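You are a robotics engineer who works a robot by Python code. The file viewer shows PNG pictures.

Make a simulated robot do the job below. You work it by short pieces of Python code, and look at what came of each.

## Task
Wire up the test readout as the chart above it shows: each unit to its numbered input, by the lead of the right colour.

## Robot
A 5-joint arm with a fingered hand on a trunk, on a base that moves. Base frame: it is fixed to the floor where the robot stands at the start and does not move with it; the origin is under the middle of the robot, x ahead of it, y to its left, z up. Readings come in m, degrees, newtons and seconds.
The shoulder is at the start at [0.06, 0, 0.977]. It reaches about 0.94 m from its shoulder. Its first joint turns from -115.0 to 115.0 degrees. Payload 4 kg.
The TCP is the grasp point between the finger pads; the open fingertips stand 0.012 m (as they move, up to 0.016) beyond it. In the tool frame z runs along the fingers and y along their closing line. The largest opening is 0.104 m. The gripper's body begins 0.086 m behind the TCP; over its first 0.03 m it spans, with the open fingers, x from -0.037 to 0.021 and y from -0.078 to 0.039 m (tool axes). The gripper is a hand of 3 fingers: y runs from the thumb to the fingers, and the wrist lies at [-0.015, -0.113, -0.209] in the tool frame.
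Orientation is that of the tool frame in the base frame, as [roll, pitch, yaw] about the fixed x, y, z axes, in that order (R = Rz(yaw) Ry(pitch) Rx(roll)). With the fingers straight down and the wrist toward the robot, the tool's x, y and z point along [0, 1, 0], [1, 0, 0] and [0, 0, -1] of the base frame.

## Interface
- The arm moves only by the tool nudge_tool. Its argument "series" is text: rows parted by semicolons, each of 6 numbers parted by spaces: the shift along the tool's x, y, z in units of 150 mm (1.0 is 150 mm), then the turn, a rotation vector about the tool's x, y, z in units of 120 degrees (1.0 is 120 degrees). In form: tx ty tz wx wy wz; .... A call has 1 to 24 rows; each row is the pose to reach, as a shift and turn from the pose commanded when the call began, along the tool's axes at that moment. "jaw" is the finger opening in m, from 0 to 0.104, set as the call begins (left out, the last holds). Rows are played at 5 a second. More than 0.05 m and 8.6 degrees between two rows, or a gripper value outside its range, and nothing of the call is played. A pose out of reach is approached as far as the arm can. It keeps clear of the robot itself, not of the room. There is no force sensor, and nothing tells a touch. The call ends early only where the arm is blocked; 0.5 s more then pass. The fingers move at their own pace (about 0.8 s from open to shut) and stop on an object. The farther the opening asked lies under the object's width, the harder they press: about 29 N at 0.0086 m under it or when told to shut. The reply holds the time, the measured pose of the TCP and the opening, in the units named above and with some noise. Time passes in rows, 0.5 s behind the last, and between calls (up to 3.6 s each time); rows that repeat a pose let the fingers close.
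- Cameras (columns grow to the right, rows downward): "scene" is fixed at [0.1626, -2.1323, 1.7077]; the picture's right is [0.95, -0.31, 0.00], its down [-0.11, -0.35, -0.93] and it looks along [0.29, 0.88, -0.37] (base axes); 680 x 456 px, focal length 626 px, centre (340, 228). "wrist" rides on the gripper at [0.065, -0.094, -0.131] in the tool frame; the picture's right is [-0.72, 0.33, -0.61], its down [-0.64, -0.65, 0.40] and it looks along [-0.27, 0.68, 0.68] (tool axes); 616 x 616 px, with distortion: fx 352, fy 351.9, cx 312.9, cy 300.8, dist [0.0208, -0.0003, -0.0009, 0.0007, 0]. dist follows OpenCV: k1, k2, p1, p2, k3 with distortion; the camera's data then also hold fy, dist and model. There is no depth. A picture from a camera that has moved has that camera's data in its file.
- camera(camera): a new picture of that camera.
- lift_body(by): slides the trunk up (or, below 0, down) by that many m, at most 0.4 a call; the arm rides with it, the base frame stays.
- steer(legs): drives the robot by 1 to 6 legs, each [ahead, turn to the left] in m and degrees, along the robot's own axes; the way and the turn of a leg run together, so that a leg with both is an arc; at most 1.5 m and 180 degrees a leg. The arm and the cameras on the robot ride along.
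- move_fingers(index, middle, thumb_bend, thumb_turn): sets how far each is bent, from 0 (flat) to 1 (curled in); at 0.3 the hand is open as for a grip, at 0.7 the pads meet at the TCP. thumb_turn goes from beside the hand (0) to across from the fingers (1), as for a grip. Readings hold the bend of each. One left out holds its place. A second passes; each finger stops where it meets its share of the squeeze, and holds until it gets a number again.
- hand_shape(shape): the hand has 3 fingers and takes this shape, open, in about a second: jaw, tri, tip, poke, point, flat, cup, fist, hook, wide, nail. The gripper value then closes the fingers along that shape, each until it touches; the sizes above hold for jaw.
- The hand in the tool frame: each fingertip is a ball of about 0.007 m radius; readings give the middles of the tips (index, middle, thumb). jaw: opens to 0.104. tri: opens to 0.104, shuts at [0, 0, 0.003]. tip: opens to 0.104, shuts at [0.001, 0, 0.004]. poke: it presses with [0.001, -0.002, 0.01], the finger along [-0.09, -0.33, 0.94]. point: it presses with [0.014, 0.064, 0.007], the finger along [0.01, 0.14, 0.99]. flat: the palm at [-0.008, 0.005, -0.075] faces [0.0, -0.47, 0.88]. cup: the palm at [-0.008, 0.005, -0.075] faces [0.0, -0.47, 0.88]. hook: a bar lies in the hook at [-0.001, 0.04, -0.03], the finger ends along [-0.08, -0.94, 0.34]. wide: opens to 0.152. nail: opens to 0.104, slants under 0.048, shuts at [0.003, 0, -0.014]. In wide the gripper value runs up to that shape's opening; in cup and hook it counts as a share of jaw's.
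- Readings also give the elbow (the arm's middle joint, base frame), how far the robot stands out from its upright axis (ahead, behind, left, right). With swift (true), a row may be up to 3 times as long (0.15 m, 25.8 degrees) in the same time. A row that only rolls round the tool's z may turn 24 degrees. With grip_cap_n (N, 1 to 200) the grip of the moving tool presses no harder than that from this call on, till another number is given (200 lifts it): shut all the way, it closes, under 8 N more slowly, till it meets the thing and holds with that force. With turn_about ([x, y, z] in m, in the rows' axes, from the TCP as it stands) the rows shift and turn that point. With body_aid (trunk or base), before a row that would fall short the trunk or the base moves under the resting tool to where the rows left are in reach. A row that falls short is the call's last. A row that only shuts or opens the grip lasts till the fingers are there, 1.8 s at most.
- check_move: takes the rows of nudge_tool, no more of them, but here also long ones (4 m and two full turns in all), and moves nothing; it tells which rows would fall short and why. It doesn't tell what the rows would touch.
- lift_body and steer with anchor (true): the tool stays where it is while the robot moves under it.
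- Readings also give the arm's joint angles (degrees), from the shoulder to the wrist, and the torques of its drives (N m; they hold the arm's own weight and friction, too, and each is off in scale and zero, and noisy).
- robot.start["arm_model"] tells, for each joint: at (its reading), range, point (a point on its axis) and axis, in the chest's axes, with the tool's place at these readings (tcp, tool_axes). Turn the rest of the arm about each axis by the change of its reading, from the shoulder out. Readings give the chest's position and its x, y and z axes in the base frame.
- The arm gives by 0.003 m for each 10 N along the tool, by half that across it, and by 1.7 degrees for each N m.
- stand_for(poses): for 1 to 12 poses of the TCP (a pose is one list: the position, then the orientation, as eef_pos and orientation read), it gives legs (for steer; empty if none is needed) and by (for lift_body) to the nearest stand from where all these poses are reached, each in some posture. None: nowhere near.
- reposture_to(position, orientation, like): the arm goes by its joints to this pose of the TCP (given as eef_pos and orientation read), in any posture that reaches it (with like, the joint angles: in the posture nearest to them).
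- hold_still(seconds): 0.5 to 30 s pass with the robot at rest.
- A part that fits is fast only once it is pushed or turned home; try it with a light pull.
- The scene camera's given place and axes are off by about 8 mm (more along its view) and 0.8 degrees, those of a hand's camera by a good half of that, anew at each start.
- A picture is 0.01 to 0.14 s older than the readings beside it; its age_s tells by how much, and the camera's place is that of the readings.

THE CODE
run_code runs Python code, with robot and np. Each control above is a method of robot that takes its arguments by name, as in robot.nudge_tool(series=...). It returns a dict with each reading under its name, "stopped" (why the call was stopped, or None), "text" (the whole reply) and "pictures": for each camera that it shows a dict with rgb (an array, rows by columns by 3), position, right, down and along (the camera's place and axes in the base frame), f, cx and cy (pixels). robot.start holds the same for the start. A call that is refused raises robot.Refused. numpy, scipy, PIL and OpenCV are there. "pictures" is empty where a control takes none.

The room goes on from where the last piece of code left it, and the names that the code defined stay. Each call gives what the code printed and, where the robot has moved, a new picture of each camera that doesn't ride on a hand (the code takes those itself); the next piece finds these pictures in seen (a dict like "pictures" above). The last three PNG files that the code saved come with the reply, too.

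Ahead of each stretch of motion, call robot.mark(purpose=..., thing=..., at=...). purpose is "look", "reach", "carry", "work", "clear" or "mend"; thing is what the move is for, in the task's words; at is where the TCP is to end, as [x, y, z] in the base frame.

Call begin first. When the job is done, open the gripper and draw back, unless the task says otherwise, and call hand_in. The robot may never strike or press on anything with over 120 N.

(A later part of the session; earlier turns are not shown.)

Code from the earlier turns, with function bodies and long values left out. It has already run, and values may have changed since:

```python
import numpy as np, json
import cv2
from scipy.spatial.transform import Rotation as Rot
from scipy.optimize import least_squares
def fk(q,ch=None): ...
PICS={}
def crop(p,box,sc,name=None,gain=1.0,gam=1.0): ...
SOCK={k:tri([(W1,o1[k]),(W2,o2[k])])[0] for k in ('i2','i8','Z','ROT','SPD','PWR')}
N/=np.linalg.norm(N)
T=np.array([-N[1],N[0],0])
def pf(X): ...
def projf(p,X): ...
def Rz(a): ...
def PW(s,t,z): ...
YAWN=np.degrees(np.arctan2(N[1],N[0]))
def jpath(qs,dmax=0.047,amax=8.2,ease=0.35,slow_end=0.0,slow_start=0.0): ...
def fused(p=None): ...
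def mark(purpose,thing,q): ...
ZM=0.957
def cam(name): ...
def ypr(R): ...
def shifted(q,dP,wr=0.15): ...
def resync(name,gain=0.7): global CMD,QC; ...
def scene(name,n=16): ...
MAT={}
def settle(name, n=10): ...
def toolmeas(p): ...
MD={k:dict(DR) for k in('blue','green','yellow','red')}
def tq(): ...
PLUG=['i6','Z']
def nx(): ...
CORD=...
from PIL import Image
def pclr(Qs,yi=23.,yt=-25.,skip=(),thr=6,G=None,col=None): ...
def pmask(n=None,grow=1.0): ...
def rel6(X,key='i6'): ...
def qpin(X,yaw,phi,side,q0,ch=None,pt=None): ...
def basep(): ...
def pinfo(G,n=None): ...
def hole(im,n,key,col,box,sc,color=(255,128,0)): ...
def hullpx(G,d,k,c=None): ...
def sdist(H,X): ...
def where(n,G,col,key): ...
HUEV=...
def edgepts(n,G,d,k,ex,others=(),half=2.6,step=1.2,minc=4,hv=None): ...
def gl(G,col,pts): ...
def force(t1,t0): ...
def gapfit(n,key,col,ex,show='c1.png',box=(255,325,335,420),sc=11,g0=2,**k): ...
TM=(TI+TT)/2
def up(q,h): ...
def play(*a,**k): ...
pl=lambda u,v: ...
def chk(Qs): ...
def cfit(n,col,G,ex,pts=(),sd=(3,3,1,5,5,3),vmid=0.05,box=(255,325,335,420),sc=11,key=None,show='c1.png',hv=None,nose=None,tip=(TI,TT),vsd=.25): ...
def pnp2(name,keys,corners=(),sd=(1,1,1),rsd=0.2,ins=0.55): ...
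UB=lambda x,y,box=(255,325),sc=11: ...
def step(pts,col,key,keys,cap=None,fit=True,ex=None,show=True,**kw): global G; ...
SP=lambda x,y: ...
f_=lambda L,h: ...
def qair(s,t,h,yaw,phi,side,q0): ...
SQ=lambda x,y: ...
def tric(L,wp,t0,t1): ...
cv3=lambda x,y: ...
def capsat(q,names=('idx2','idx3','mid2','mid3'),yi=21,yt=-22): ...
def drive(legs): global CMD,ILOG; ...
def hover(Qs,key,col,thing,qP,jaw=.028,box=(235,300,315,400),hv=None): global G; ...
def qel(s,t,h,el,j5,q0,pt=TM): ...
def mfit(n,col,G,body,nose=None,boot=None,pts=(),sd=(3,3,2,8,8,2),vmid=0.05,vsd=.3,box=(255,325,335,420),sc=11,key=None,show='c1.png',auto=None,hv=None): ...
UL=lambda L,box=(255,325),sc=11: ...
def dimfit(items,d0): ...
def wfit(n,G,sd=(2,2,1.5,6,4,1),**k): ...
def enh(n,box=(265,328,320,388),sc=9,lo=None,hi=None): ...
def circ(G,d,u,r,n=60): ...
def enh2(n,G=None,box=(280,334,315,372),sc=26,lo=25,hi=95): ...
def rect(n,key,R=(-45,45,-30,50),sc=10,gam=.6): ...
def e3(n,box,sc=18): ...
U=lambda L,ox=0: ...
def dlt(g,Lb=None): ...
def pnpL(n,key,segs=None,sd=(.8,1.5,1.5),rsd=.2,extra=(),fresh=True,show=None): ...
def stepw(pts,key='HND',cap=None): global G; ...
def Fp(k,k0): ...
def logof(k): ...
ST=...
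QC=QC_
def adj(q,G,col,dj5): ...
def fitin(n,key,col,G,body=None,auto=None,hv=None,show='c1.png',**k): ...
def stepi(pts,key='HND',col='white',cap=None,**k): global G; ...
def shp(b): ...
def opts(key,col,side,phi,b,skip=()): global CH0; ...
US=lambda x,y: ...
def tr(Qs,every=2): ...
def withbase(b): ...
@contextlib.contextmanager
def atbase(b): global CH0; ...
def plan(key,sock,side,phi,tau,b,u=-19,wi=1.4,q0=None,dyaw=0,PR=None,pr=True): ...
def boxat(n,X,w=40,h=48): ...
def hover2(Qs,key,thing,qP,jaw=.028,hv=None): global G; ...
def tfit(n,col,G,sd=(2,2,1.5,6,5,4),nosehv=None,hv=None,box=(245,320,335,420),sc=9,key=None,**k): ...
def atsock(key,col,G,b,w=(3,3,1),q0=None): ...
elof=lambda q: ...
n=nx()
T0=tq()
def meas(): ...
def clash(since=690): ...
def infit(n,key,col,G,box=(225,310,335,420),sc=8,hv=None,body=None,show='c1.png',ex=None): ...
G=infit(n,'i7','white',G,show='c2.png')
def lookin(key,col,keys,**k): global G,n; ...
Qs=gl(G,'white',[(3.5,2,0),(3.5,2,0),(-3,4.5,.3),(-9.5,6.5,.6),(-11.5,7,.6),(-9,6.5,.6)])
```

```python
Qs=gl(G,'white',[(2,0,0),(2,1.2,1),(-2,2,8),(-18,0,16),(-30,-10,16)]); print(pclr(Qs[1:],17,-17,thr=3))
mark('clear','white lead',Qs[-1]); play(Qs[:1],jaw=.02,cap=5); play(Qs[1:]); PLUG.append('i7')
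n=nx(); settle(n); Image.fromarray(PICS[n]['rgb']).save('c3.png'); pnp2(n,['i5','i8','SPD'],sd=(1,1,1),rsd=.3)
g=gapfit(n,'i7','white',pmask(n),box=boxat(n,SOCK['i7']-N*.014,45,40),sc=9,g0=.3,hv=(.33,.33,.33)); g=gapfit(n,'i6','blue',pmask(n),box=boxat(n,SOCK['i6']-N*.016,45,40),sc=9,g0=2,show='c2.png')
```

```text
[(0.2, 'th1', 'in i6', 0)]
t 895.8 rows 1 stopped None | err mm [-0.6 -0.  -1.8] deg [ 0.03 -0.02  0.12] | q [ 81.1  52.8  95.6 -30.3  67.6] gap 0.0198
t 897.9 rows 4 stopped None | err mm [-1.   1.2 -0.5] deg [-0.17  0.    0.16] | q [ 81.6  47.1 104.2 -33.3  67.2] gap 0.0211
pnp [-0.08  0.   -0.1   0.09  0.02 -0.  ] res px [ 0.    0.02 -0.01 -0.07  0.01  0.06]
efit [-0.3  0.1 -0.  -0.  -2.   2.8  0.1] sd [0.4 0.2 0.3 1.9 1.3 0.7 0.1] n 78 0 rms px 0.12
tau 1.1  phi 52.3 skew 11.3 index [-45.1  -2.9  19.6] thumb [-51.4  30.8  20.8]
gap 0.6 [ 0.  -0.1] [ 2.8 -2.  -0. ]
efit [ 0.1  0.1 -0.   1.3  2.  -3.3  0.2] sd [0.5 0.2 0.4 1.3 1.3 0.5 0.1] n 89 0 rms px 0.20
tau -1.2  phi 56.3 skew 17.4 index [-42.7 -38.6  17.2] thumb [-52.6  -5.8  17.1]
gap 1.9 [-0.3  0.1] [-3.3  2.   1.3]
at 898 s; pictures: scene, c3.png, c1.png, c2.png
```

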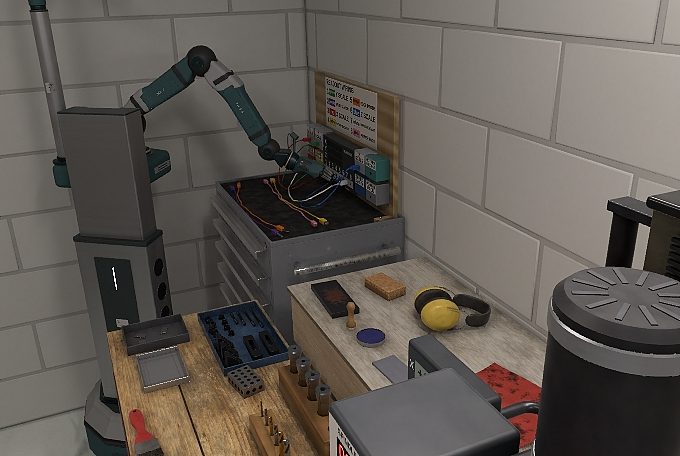

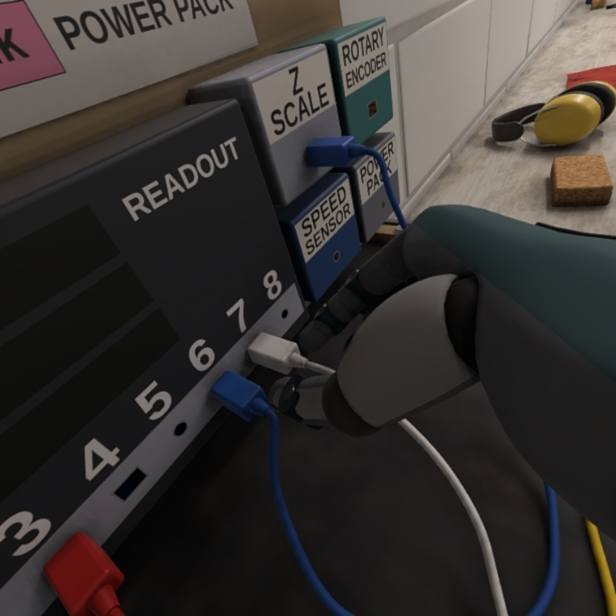

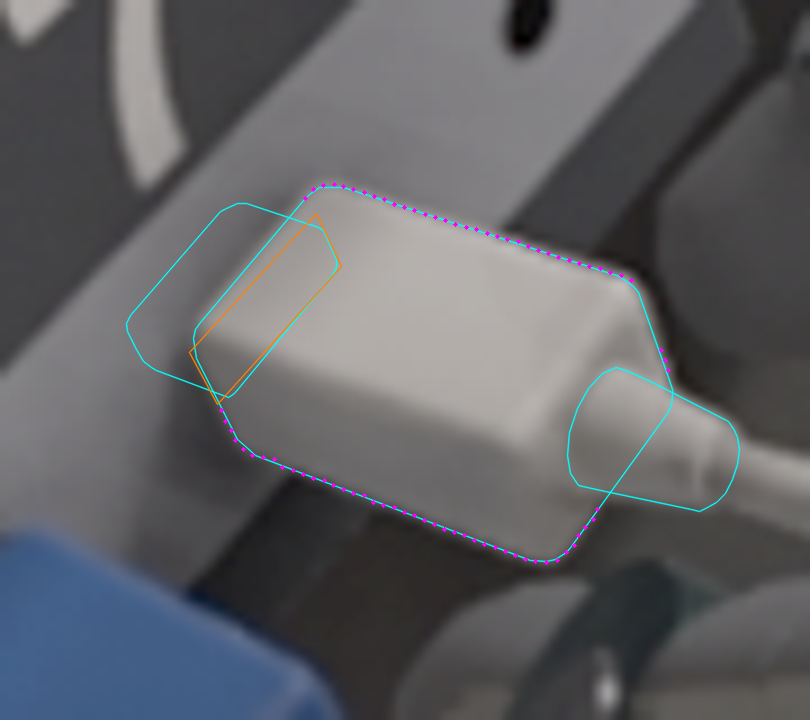

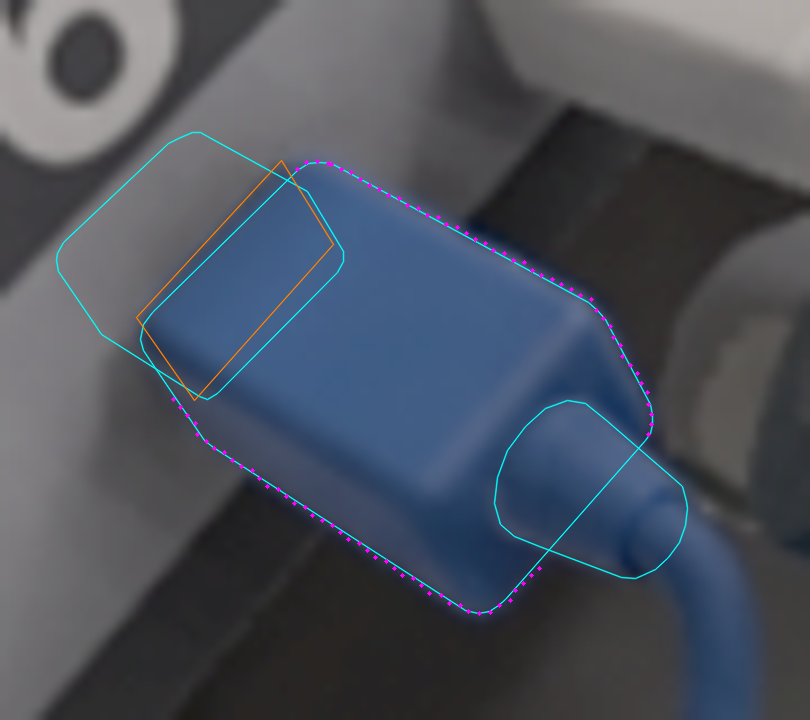

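```python
resync(n,.9); Pt,Rt=toolmeas(PICS[n]); Pb,Rb=Pt+Rt@g[0],Rt@g[1]
for dy in (8,10,12,14):
    X=SOCK['i6']+N*(-.0019-.0215)+T*.002+[0,0,.004]; q,tau=qpin(X,dy,52,1,QC,pt=TM); P,R=fk(q)
    f=lambda A:rel6(P+R@A,'i6').round(1); print(dy,q.round(1),'tau %.1f'%tau,'open index',f(np.array([0,.0175,.004])),'thumb',f(np.array([0,-.0183,.003])),[c[:3] for c in pclr([q],17.5,-18.3,thr=3)])
```

```text
8 [ 79.   48.3  96.1 -13.7  81.9] tau 17.9 open index [-20.7  14.8  -2.1] thumb [-26.2 -18.6   9.5] [(-4.4, 'idx1', 'in i7'), (-3.8, 'idx2', 'in i7'), (-0.5, 'idx1', 'in i6')]
10 [ 79.   48.5  96.7 -16.2  78.7] tau 14.9 open index [-20.1  15.   -1.2] thumb [-26.8 -18.7   8.6] [(-4.1, 'idx1', 'in i7'), (-3.4, 'idx2', 'in i7'), (-0.3, 'idx1', 'in i6')]
12 [ 79.   48.7  97.4 -19.   75.4] tau 11.7 open index [-19.4  15.2  -0.2] thumb [-27.5 -18.8   7.6] [(-3.6, 'idx1', 'in i7'), (-2.5, 'idx2', 'in i7'), (-0.2, 'idx1', 'in i6')]
14 [ 79.1  49.1  98.1 -22.3  72. ] tau 8.1 open index [-18.8  15.2   0.9] thumb [-28.1 -18.9   6.6] [(-2.8, 'idx1', 'in i7'), (-1.3, 'idx2', 'in i7'), (-0.1, 'idx1', 'in i6')]
at 898 s; pictures: none, as the robot has not moved
```

```python
def qstr(key,s,x,z,dy=0,phi=52,side=1,q0=None): return qpin(SOCK[key]+N*s/1000-T*x/1000+[0,0,z/1000],dy,phi,side,QC if q0 is None else q0,pt=TM)
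for dy in (0,3,6):
  for phi in (45,52):
    q,tau=qstr('i6',-34.7,0,1,dy,phi); P,R=fk(q)
    f=lambda A:rel6(P+R@A,'i6').round(1); print(dy,phi,q.round(1),'tau %.1f'%tau,'index',f(np.array([0,.0100,.004])),'thumb',f(np.array([0,-.0108,.003])),[c[:3] for c in pclr([q],10,-10.8,thr=4)])
print(pf(CORD['blue i6'][:8]).round(3) if 0 else [rel6(a,'i6').round(0) for a in CORD['blue i6'][:6]])
```

```text
0 45 [79.4 47.2 92.8  1.  88.6] tau 27.1 index [-34.5   9.2  -4.4] thumb [-35.2  -9.    5.7] [(-1.4, 'th1', 'in i6'), (-1.2, 'idx1', 'in i6'), (1.2, 'idx1', '~blue i6'), (1.3, 'th1', '~blue i6')]
0 52 [79.3 47.3 96.8 -8.6 93.1] tau 27.3 index [-34.4   9.2  -4.4] thumb [-35.2  -9.    5.7] [(-1.5, 'th1', 'in i6'), (-1.3, 'idx1', 'in i6'), (1.2, 'idx1', '~blue i6'), (1.3, 'th1', '~blue i6')]
3 45 [79.5 47.2 93.3 -0.8 84.7] tau 24.2 index [-34.    9.4  -3.9] thumb [-35.6  -9.2   5.3] [(-1.6, 'idx1', 'in i6'), (-0.9, 'th1', 'in i6'), (1.0, 'th1', '~blue i6'), (1.5, 'idx1', '~blue i6')]
3 52 [ 79.4  47.4  97.4 -10.9  88.7] tau 23.8 index [-33.9   9.4  -3.8] thumb [-35.7  -9.3   5.2] [(-1.7, 'idx1', 'in i6'), (-1.0, 'th1', 'in i6'), (1.0, 'th1', '~blue i6'), (1.5, 'idx1', '~blue i6')]
6 45 [79.5 47.2 93.9 -3.1 80.6] tau 21.1 index [-33.4   9.6  -3.4] thumb [-36.1  -9.4   4.8] [(-2.1, 'idx1', 'in i6'), (-0.4, 'th1', 'in i6'), (0.8, 'th1', '~blue i6'), (1.7, 'idx1', '~blue i6')]
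6 52 [ 79.5  47.6  98.  -13.7  84.1] tau 19.9 index [-33.4   9.7  -3.1] thumb [-36.2  -9.5   4.5] [(-2.1, 'idx1', 'in i6'), (-0.4, 'th1', 'in i6'), (0.7, 'th1', '~blue i6'), (1.8, 'idx1', '~blue i6')]
[array([-37.,  -1.,  -2.]), array([-58., -13., -19.]), array([-79., -25., -37.]), array([-101.,  -36.,  -55.]), array([-129.,  -32.,  -65.]), array([-155.,  -10.,  -67.])]
at 898 s; pictures: none, as the robot has not moved
```

```python
qB,_=qstr('i6',-39.5,-1.3,1.2,2); qA,_=qstr('i6',-48,-1,16,2,q0=qB); Qs=jpath([QC,qA,qB],slow_end=.008); print(len(Qs),[c for c in pclr(Qs,12,-12.8,thr=2)],chk(Qs)[:22])
mark('mend','blue lead',qstr('i6',-33,0,1,2)[0]); play(Qs,jaw=.010,cap=12); n=nx(); settle(n); T0=tq(); pnp2(n,['i4','i5','i8'],sd=(1,1,1),rsd=.3); Pt,Rt=toolmeas(PICS[n])
G=(Rt.T@(Pb-Pt),Rt.T@Rb); G=infit(n,'i6','blue',G,box=(205,310,335,420),sc=7)
```

```text
6 [(1.6, 'idx1', '~blue i6', 5)] every row is in reach

t 899.6 rows 6 stopped None | err mm [ 0.4 -0.2 -0.2] deg [-0.24  0.21  0.26] | q [ 79.4  46.9  98.1 -10.5  89.7] gap 0.0094
settled after 4
pnp [ 0.15  0.07  0.07  0.04 -0.   -0.06] res px [-0.06 -0.03  0.07  0.03 -0.01 -0.01]
depth,yaw,pitch,roll [10.8 -4.   4.2 -0.7] sd [0.4 0.4 1.9 0.8] off [-0.1  -0.13] n 82 cost 17.9 TCP [-41.9   0.    2.6]
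tau 25.2  phi 53.0 skew 7.3 index [-34.7 -13.   -6.9] thumb [-39.2   9.7   3.1]
at 900 s; pictures: scene, c1.png
```

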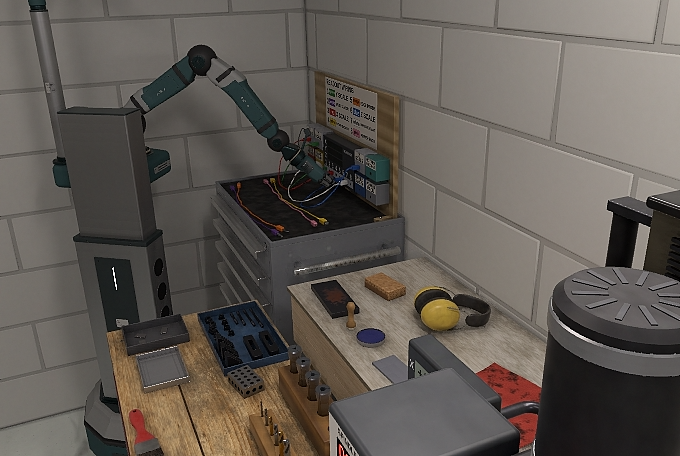

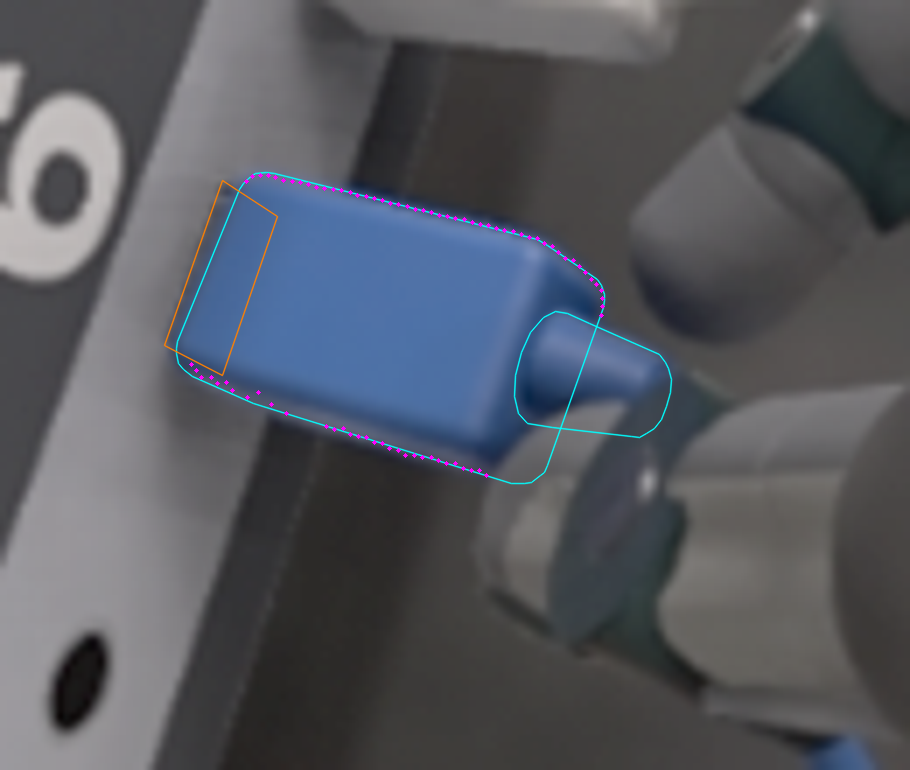

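```python
mark('mend','blue lead',qstr('i6',-33,0,1,2)[0]); Qs=gl(G,'blue',[(.5,-.5,.8),(4,-.6,.8),(8,-1,.8),(12,-1.5,.8)]); play(Qs[:1],jaw=.0055,cap=200); play(Qs[1:]); lookin('i6','blue',['i4','i5'],box=(205,310,335,420),sc=7)
```

```text
t 900.2 rows 1 stopped None | err mm [-0.  -0.8 -1. ] deg [-0.27  0.22  0.23] | q [ 79.4  46.9  98.1 -10.5  89.7] gap 0.0093
t 901.3 rows 3 stopped None | err mm [-6.9 -2.8 -0.8] deg [-0.08  0.47 -0.01] | q [79.2 47.5 96.7 -9.4 90. ] gap 0.0064
force [-16.    2.8  -5.1] gap 0.0064
pnp [-0.6   0.15 -0.15  0.06  0.02 -0.05] res px [-0.05  0.01  0.06 -0.  ]
depth,yaw,pitch,roll [11.7 -0.7  6.6 -3.1] sd [0.5 0.4 2.  0.8] off [-0.4  -0.05] n 79 cost 21.0 TCP [-38.9   0.8   2.4]
tau 27.9  phi 56.4 skew 5.2 index [-34.1  -6.8  -6.4] thumb [-37.1   6.6   0.8]
at 901 s; pictures: scene, c1.png
```

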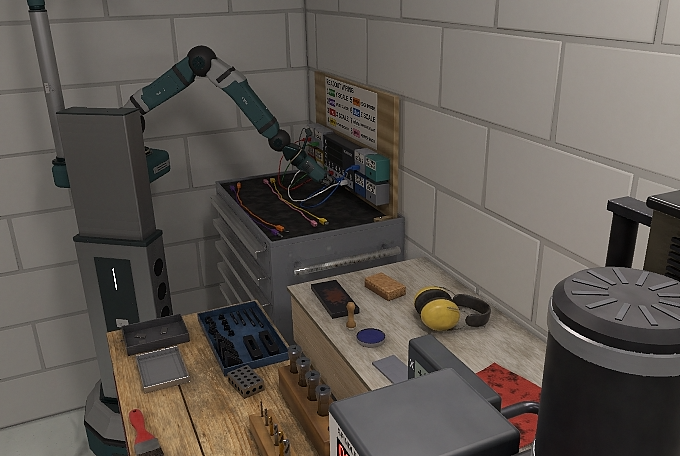

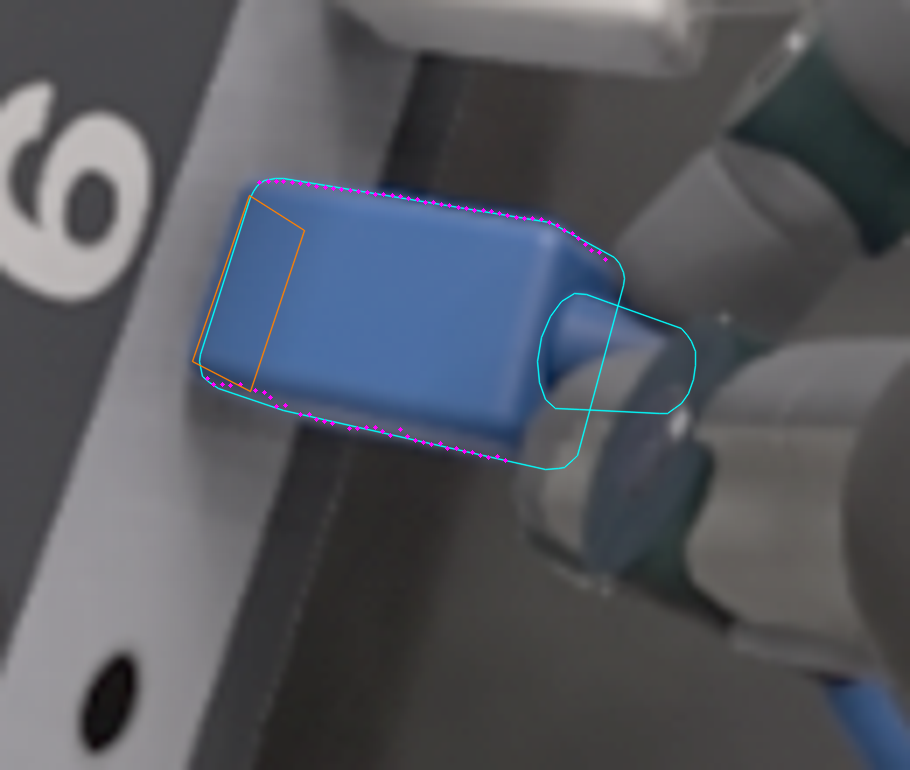

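```python
Qs=gl(G,'blue',[(0,0,-2),(4,-.3,-2.5),(4,-.3,-2.5),(-3,1,-2),(-11,2,-1),(-17,2,8),(-24,2,20)]); play(Qs[:3]); lookin('i6','blue',['i4','i5'],box=(205,310,335,420),sc=7,show='c2.png')
mark('clear','blue lead',Qs[-1]); play(Qs[3:5],jaw=.014,cap=8); play(Qs[5:])
n=nx(); settle(n); pnp2(n,['i4','i5','i8'],sd=(1,1,1),rsd=.3); g=gapfit(n,'i6','blue',pmask(n),box=boxat(n,SOCK['i6']-N*.016,45,40),sc=9,g0=.5)
```

```text
t 902.4 rows 3 stopped None | err mm [-10.5  -3.8  -0.4] deg [-0.12  0.59 -0.15] | q [79.2 47.9 96.2 -9.1 90. ] gap 0.0058
settled after 4
force [-26.    4.4  -0.4] gap 0.0058
pnp [-0.83 -0.2  -0.43  0.06  0.03 -0.09] res px [-0.06 -0.01  0.08  0.01]
depth,yaw,pitch,roll [12.2 -1.2  5.  -4.7] sd [0.4 0.6 2.6 0.9] off [-0.42 -0.04] n 74 cost 23.2 TCP [-38.6   1.4   1. ]
tau 29.7  phi 54.8 skew 5.0 index [-34.4  -7.   -6.4] thumb [-35.8   7.2  -0.1]
t 903.5 rows 2 stopped None | err mm [ 0.4 -0.6  0.5] deg [-0.08  0.04  0.08] | q [ 79.5  47.1  97.8 -10.5  89.9] gap 0.0161
t 904.3 rows 2 stopped None | err mm [ 1.3 -0.4  0.6] deg [-0.03 -0.08  0.09] | q [ 79.9  43.  101.1  -9.8  89.7] gap 0.0164
settled after 5
pnp [-0.31 -0.2  -0.14  0.    0.02 -0.05] res px [-0.06 -0.02  0.08  0.02 -0.01 -0.01]
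efit [ 0.7 -0.4 -0.  -1.5  1.  -0.1 -0.4] sd [0.5 0.1 0.4 1.3 2.3 0.5 0.1] n 71 0 rms px 0.54
tau 26.2  phi 52.0 skew 2.0 index [-50.  -13.   15.9] thumb [-52.6  12.8  28.2]
gap -0.2 [0.4 0. ] [-0.1  1.  -1.5]
at 904 s; pictures: scene, c2.png, c1.png
```

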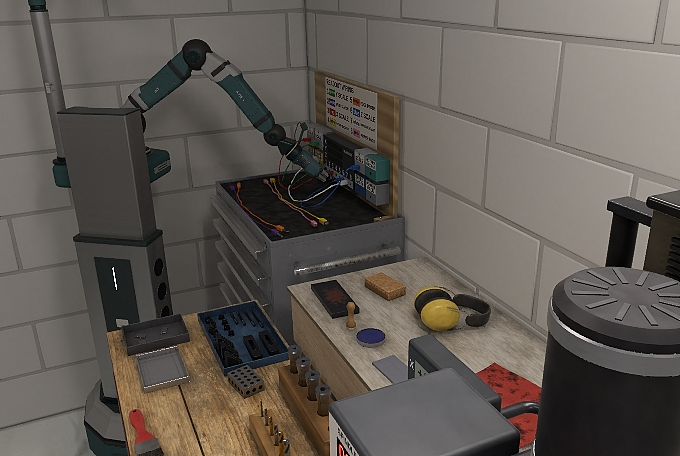

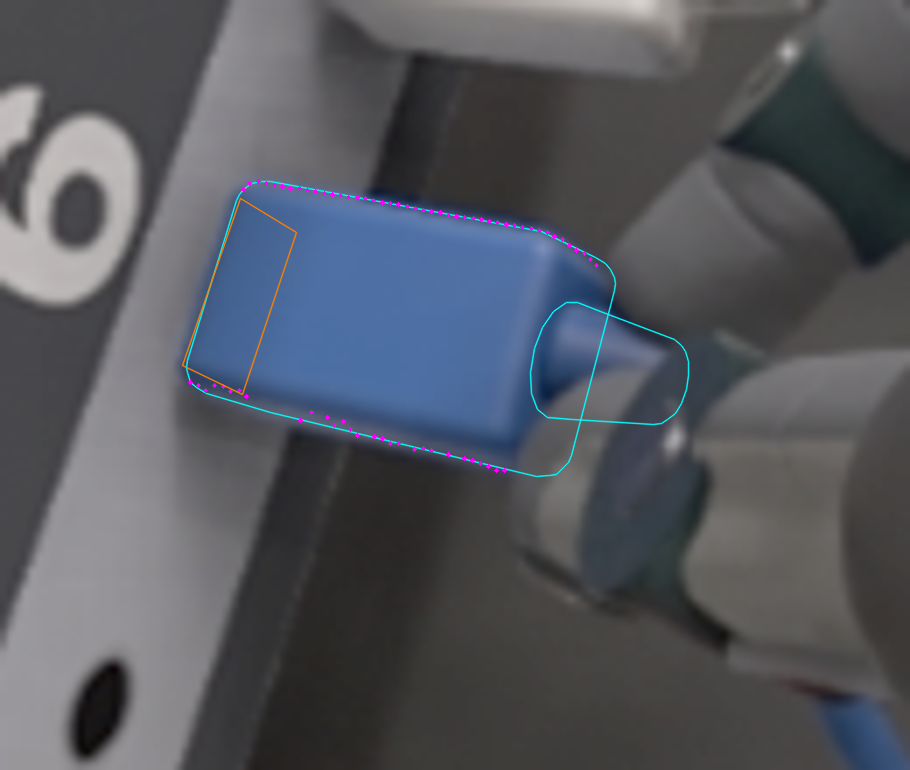

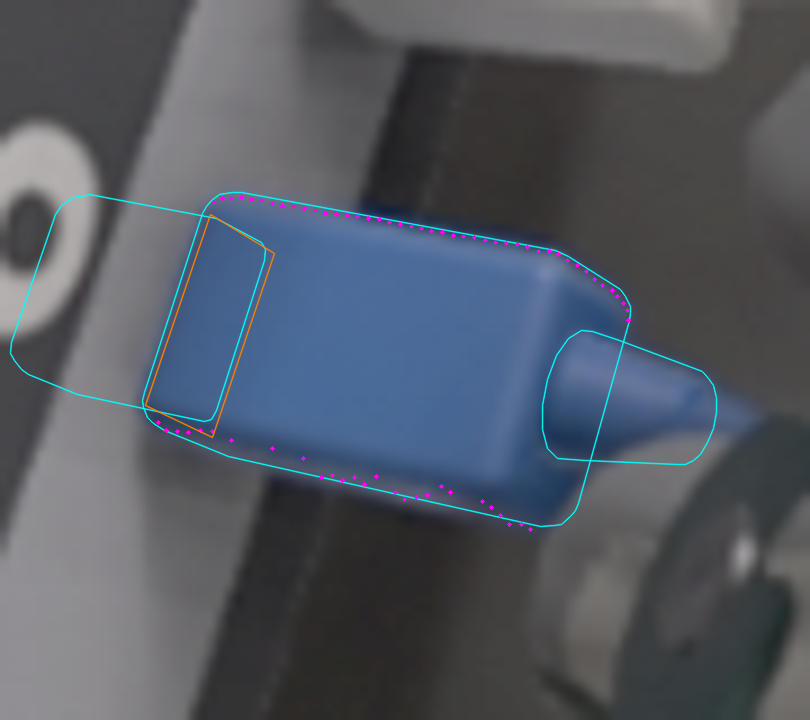

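```python
c=scene('s_'+nx()); crop(c,(210,110,410,250),9,gam=.7).save('c1.png'); Image.fromarray(PICS[n]['rgb']).save('c2.png')
```

```text
at 904 s; pictures: c1.png, c2.png
```

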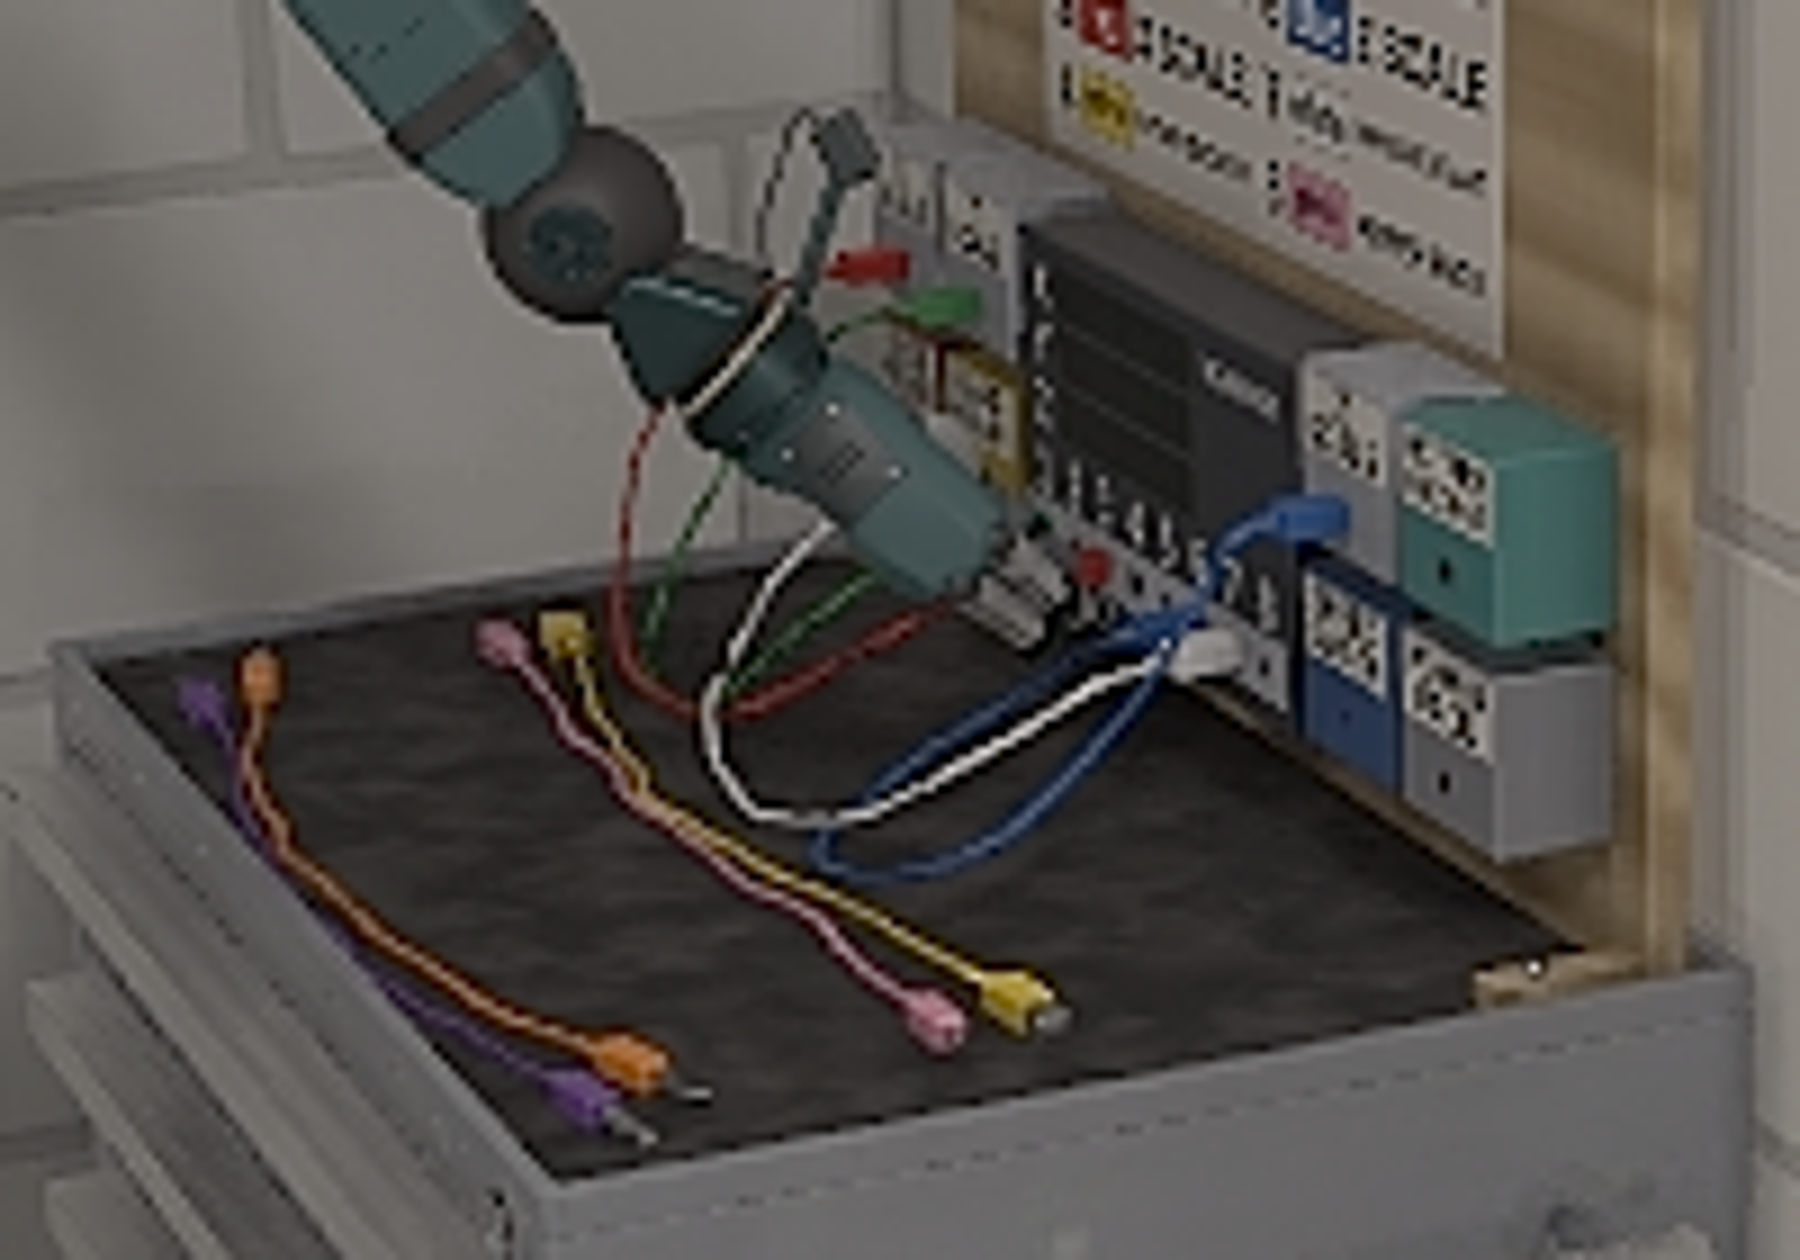

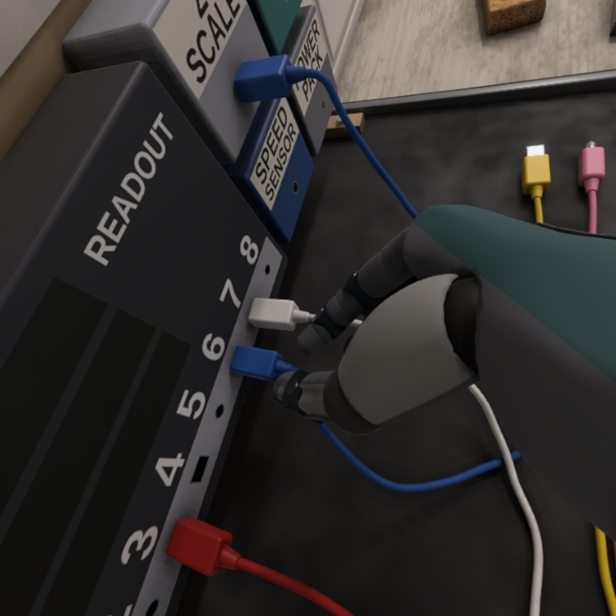

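```python
def legs3(tgt,b=None):
    "back, turn, forward to the stand tgt"
    b=basep() if b is None else b; u=lambda a:np.array([np.cos(np.radians(a)),np.sin(np.radians(a))]); d=np.linalg.solve(np.c_[u(b[2]),u(tgt[2])],np.array(tgt[:2])-b[:2]); return [[round(float(d[0]),4),0],[0,round(float(tgt[2]-b[2]),2)],[round(float(d[1]),4),0]]
FR=(-.713,-.298,-54); print(legs3(FR))
qT=np.array([42,-2,128,14,85.]); qa=qel(-.12,-.16,170,45,88,QC); Qs=jpath([QC,qa,qT],slow_start=.02); tr(Qs,3); print(pclr(Qs,thr=10),chk(Qs)[:22])
```

```text
[[-0.2094, 0], [0, -106.99], [0.2034, 0]]
[ 80.  41. 103. -10.  90.] [-0.062 -0.188  0.103] cam [-0.126 -0.159  0.263]
[ 79.  19. 120.  -5.  87.] [-0.131 -0.144  0.2  ] cam [-0.195 -0.114  0.359]
[ 68.   7. 125.   2.  86.] [-0.138 -0.022  0.252] cam [-0.204 -0.004  0.412]
[ 54.   1. 128.   8.  85.] [-0.158  0.108  0.273] cam [-0.22   0.111  0.435]
[ 42.  -2. 128.  14.  85.] [-0.194  0.213  0.281] cam [-0.247  0.205  0.446]
[ 42.  -2. 128.  14.  85.] [-0.194  0.213  0.281] cam [-0.247  0.205  0.446]
[] every row is in reach
at 904 s; pictures: scene
```

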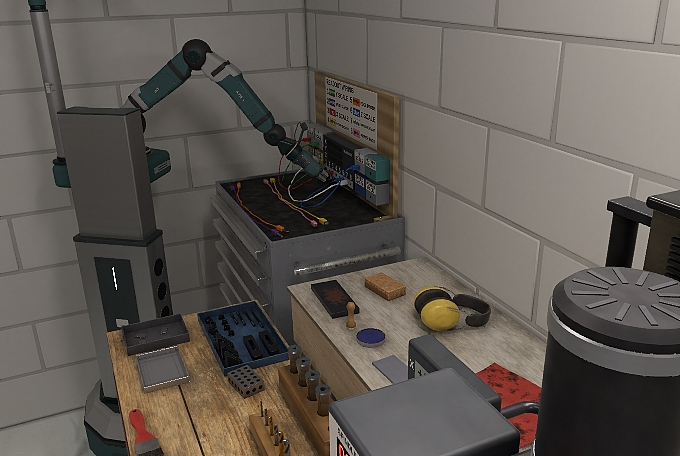

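```python
qT=np.array([46,-2,128,14,85.]); Qs=jpath([QC,qa,qT],slow_start=.02)
with atbase(FR): qP,g=plan('yellowL','i4',1,52,8,(-.712,.04,65),q0=[-97,62,80,-15,75],dyaw=-17); X=fk(qP)[0]
robot.mark(purpose='reach',thing='yellow lead',at=[round(float(v),4) for v in X]); play(Qs,jaw=.028); n=nx(); settle(n); Image.fromarray(PICS[n]['rgb']).save('c1.png')
drive(legs3(FR))
```

```text
q [-92.2  55.1 101.3 -31.6  71.9] tau 8.0 index [-15.  -12.6   1.4] thumb [-23.   12.6   6. ]
  dy 14.9 socket q [ 61.  41. 117. -34.  74.] rpy err [ 2.  -0.3 28. ] [(-6.2, 'mid3', 'in i6'), (-5.2, 'mid2', 'in i6'), (-2.2, 'idx1', 'panel')] | mat 
  mat [(-10.6, 'idx3', '~green Y'), (-9.6, 'mid3', '~green Y'), (-8.4, 'mid3', '~red X'), (-8.3, 'th1', 'pinkL'), (-5.9, 'idx3', '~red X'), (-4.7, 'idx2', '~red X'), (0.3, 'idx1', 'mat'), (1.8, 'th2', 'pinkL')]
t 907.3 rows 12 stopped None | err mm [ 0.1 -0.9 -1.3] deg [-0.12  0.13 -0.04] | q [ 46.1  -1.7 127.8  14.1  84.9] gap 0.0293
914.9 stopped None base [ -0.713   -0.3012 -53.7103] err [-0.1 -1.6 -1.5]
at 915 s; pictures: scene, c1.png
```

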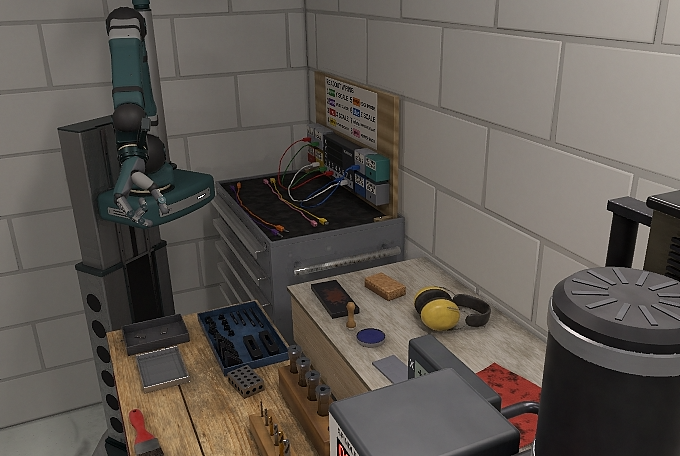

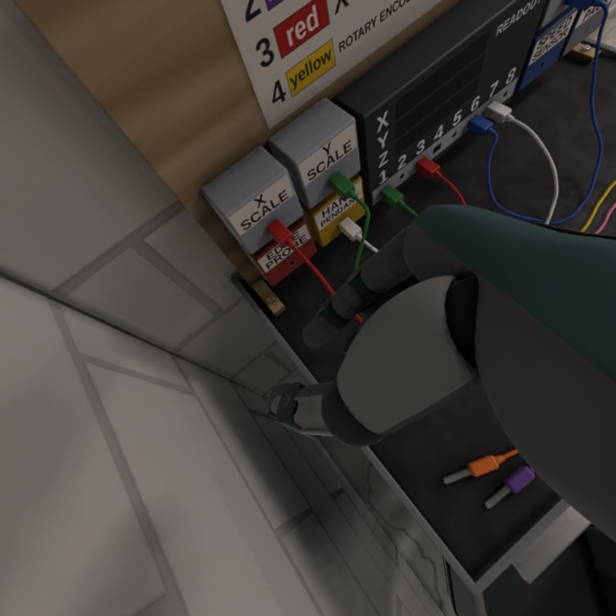

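```python
FL2=(-.712,.04,65)
Py,yy=MAT['yellowL']; PRn=(Py+N*.02,yy-16)
for phi in (52,42,35): qP,g=plan('yellowL','i4',1,phi,6,FL2,q0=[-92,55,100,-25,72],PR=PRn)
qP,g=plan('yellowL','i4',1,42,6,FL2,q0=[-92,55,100,-25,72],PR=PRn,pr=False)
qH=shifted(qP,-N*.018+T*.012+[0,0,.05]); Qs=jpath([QC,[-20,4,126,8,80],[-75,25,118,-8,72],up(qH,50),qH],slow_end=.025); tr(Qs,4); print(pclr(Qs,thr=5))
```

```text
q [-91.   57.1  97.4 -31.   70. ] tau 6.0 index [-15.1 -12.7   1.4] thumb [-22.9  12.7   5.1]
  dy 14.0 socket q [ 87.  50.  98. -24.  70.] rpy err [ 0.3 -0.1  5. ] [] | mat 
  mat [(-6.5, 'mid1', '~red X'), (0.5, 'idx1', 'mat'), (1.4, 'mid1', '~green Y'), (2.9, 'mid2', '~red X'), (3.5, 'idx3', '~green Y')]
q [-91.1  55.2  94.1 -18.4  61.5] tau 6.0 index [-14.3 -12.4   1.4] thumb [-23.7  12.4   5.3]
  dy 18.1 socket q [ 87.  49.  93. -11.  62.] rpy err [ 0.4 -0.2  4.9] [] | mat 
  mat [(-8.4, 'mid1', '~red X'), (-6.0, 'palmI', '~green Y'), (-0.9, 'mid2', '~red X'), (0.5, 'idx1', 'mat'), (1.0, 'mid1', '~green Y'), (1.4, 'idx3', '~green Y')]
q [-91.1  54.7  90.7  -9.8  54.6] tau 6.1 index [-13.5 -12.1   1.4] thumb [-24.5  12.1   5.5]
  dy 22.2 socket q [87. 49. 89. -2. 55.] rpy err [ 0.5 -0.2  4.7] [] | mat 
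  mat [(-13.6, 'palmI', '~green Y'), (-8.7, 'mid1', '~red X'), (-2.4, 'mid2', '~red X'), (0.5, 'idx1', 'mat'), (1.8, 'mid1', '~green Y')]
[ 43.  -2. 128.  14.  85.] [-0.704 -0.843  0.281] cam [-0.695 -0.79   0.446]
[ 22.  -1. 128.  13.  84.] [-0.524 -0.823  0.278] cam [-0.533 -0.769  0.443]
[  2.   1. 127.  11.  82.] [-0.36  -0.745  0.271] cam [-0.388 -0.695  0.435]
[-19.   4. 126.   8.  80.] [-0.232 -0.617  0.26 ] cam [-0.277 -0.576  0.423]
[-38.   8. 125.   4.  78.] [-0.15  -0.455  0.242] cam [-0.209 -0.429  0.403]
[-57.  15. 122.  -3.  76.] [-0.118 -0.279  0.21 ] cam [-0.188 -0.271  0.369]
[-74.  25. 118.  -8.  72.] [-0.141 -0.106  0.161] cam [-0.212 -0.115  0.32 ]
[-90.  36. 104.  -9.  65.] [-0.164  0.073  0.142] cam [-0.245  0.044  0.293]
[-93.  48.  98. -15.  63.] [-0.171  0.112  0.063] cam [-0.252  0.08   0.213]
[(-3.4, 'idx2', '~red X', 31), (-2.5, 'idx1', '~red X', 31)]
at 915 s; pictures: none, as the robot has not moved
```

```python
qP,g=plan('yellowL','i4',1,50,6,FL2,q0=[-92,55,100,-25,72],PR=PRn,pr=False)
qH=shifted(qP,-N*.035+T*.012+[0,0,.06]); Qs=jpath([QC,[-20,4,128,8,80],[-75,22,122,-12,74],up(qH,50),qH],slow_end=.025); print(len(Qs),pclr(Qs,thr=5),chk(Qs[:16])[:22]); play(Qs)
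n=nx(); settle(n); Image.fromarray(PICS[n]['rgb']).resize((1232,1232),Image.BICUBIC).save('c1.png')
```

```text
31 [] every row is in reach

t 919.3 rows 16 stopped None | err mm [-1.9  0.8 -0.4] deg [ 0.09  0.24 -0.04] | q [-35.7   6.9 127.6   4.5  78.6] gap 0.0293
t 923.2 rows 15 stopped None | err mm [-1.3  0.6  1.4] deg [ 0.   -0.06  0.06] | q [-93.7  46.2 104.8 -26.   69.9] gap 0.0293
at 923 s; pictures: scene, c1.png
```

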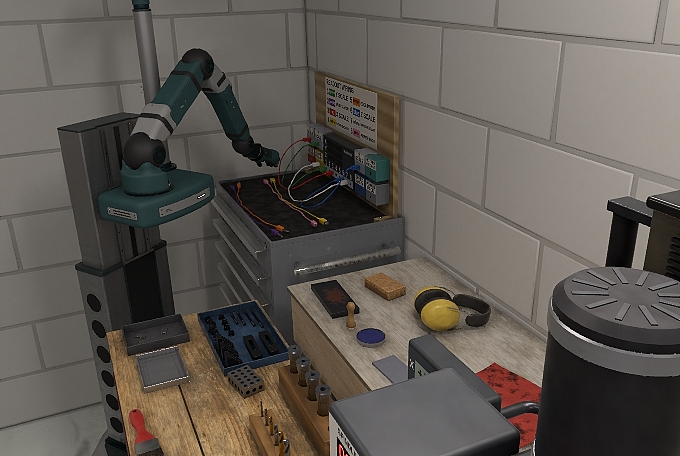

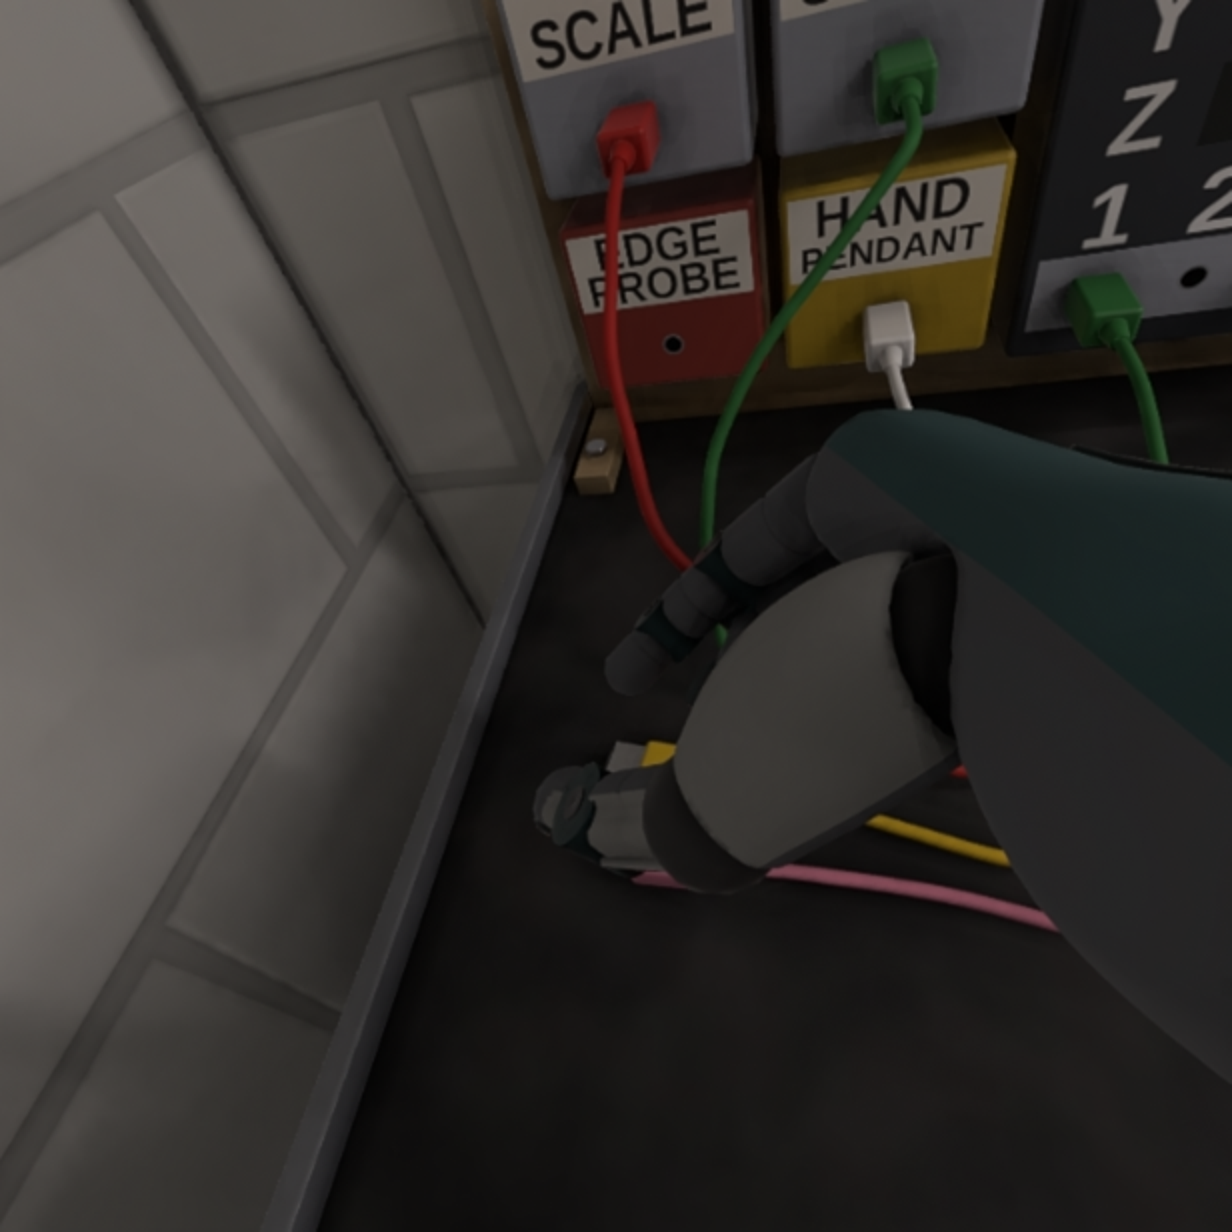

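```python
def topv(n,R=(-.37,0,-.2,.19),sc=2200,h=3,gam=.6,c=None):
    p=PICS[n] if c is None else c; c=cam(n) if c is None else c; ss=np.arange(R[1],R[0],-1/sc); ts=np.arange(R[3],R[2],-1/sc); Tg,Sg=np.meshgrid(ts,ss)
    X=PW(0,0,ZM+h/1000)+Sg.ravel()[:,None]*N+Tg.ravel()[:,None]*T; uv=projf(c,X).astype(np.float32); uv[((X-c['position'])@c['along'])<.03]=-10; uv=uv.reshape(Sg.shape+(2,))
    im=cv2.remap(p['rgb'].astype(np.float32),uv[...,0],uv[...,1],cv2.INTER_CUBIC); im=(255*np.clip(im/255,0,1)**gam).astype(np.uint8).copy()
    for s in np.arange(-.4,.01,.05):
        y=int((R[1]-s)*sc); cv2.line(im,(0,y),(im.shape[1],y),(90,140,140),1); cv2.putText(im,'%.2f'%s,(2,y-3),0,.45,(0,255,255),1)
    for t in np.arange(-.5,.21,.05):
        x=int((R[3]-t)*sc); cv2.line(im,(x,0),(x,im.shape[0]),(90,140,140),1); cv2.putText(im,'%.2f'%t,(x+2,im.shape[0]-4),0,.45,(0,255,255),1)
    return im
Image.fromarray(np.hstack([topv('w455',(-.3,0,-.1,.19),3000),topv('w459',(-.3,0,-.1,.19),3000)])).save('c1.png')
def carve(col,views,R,thr=14,res=.002):
    "points that show the colour in all views"
    g=np.stack(np.meshgrid(np.arange(R[0],R[1],res),np.arange(R[2],R[3],res),np.arange(R[4],R[5],res),indexing='ij'),-1).reshape(-1,3); X=PW(0,0,ZM)+g[:,:1]*N+g[:,1:2]*T+g[:,2:]*[0,0,1.]; ok=np.ones(len(X),bool)
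    for k in views:
        a=PICS[k]['rgb'].astype(float); m=colmask(a,col); uv=np.round(projf(cam(k),X)).astype(int); ins=(uv.min(1)>=0)&(uv.max(1)<616); uv=np.clip(uv,0,615); ok&=ins&m[uv[:,1],uv[:,0]]
    return g[ok]
def colmask(a,col):
    r,g,b=a[...,0],a[...,1],a[...,2]
    return {'red':(r>1.9*g)&(r>1.9*b)&(r>35),'green':(g>1.4*r)&(g>1.4*b)&(g>30),'blue':(b>1.6*r)&(b>1.25*g)&(b>35),'yellow':(r>2*b)&(g>.65*r)&(r>50),'white':(a.min(2)>85)&(np.ptp(a,axis=2)<16),'pink':(r>1.3*g)&(b>1.1*g)&(r>1.15*b)&(r>60),'orange':(r>1.6*g)&(g>1.5*b)&(r>50),'purple':(b>1.6*g)&(r>1.3*g)&(b>1.1*r)}[col]
for col in ('red','green'):
    g=carve(col,['w455','w459'],(-.18,-.05,0.0,.17,0,.13))
    for h in np.arange(0,.13,.01):
        a=g[(g[:,2]>=h)&(g[:,2]<h+.01)]
        if len(a): print(col,len(a),np.median(a,0).round(3),a.min(0).round(3)[:2],a.max(0).round(3)[:2])
```

```text
red 70 [-0.162  0.048  0.026] [-0.168  0.042] [-0.15   0.062]
red 136 [-0.158  0.062  0.034] [-0.168  0.044] [-0.142  0.072]
red 126 [-0.152  0.07   0.044] [-0.164  0.06 ] [-0.136  0.084]
red 199 [-0.144  0.084  0.056] [-0.16  0.07] [-0.052  0.12 ]
red 272 [-0.098  0.111  0.064] [-0.156  0.078] [-0.052  0.122]
red 491 [-0.094  0.114  0.074] [-0.15   0.088] [-0.052  0.124]
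red 644 [-0.094  0.116  0.084] [-0.144  0.098] [-0.052  0.124]
red 620 [-0.094  0.116  0.094] [-0.142  0.104] [-0.052  0.122]
red 618 [-0.104  0.114  0.104] [-0.162  0.092] [-0.052  0.126]
red 576 [-0.12   0.112  0.114] [-0.18   0.082] [-0.052  0.126]
red 706 [-0.088  0.116  0.126] [-0.18   0.082] [-0.052  0.144]
green 283 [-0.084  0.096  0.004] [-0.144  0.068] [-0.054  0.1  ]
green 347 [-0.096  0.096  0.014] [-0.144  0.07 ] [-0.062  0.1  ]
green 262 [-0.097  0.096  0.024] [-0.138  0.086] [-0.066  0.1  ]
green 209 [-0.102  0.096  0.034] [-0.14   0.092] [-0.074  0.1  ]
green 161 [-0.11   0.096  0.044] [-0.142  0.092] [-0.074  0.1  ]
green 157 [-0.104  0.096  0.056] [-0.146  0.094] [-0.074  0.1  ]
green 168 [-0.101  0.096  0.064] [-0.15   0.094] [-0.078  0.098]
green 176 [-0.102  0.096  0.074] [-0.152  0.09 ] [-0.078  0.096]
green 113 [-0.094  0.092  0.084] [-0.162  0.086] [-0.076  0.096]
green 59 [-0.088  0.088  0.092] [-0.166  0.084] [-0.078  0.094]
green 18 [-0.168  0.09   0.104] [-0.174  0.09 ] [-0.164  0.092]
green 38 [-0.074  0.068  0.114] [-0.18   0.062] [-0.068  0.09 ]
green 47 [-0.07   0.06   0.122] [-0.18   0.054] [-0.064  0.086]
at 923 s; pictures: c1.png
```

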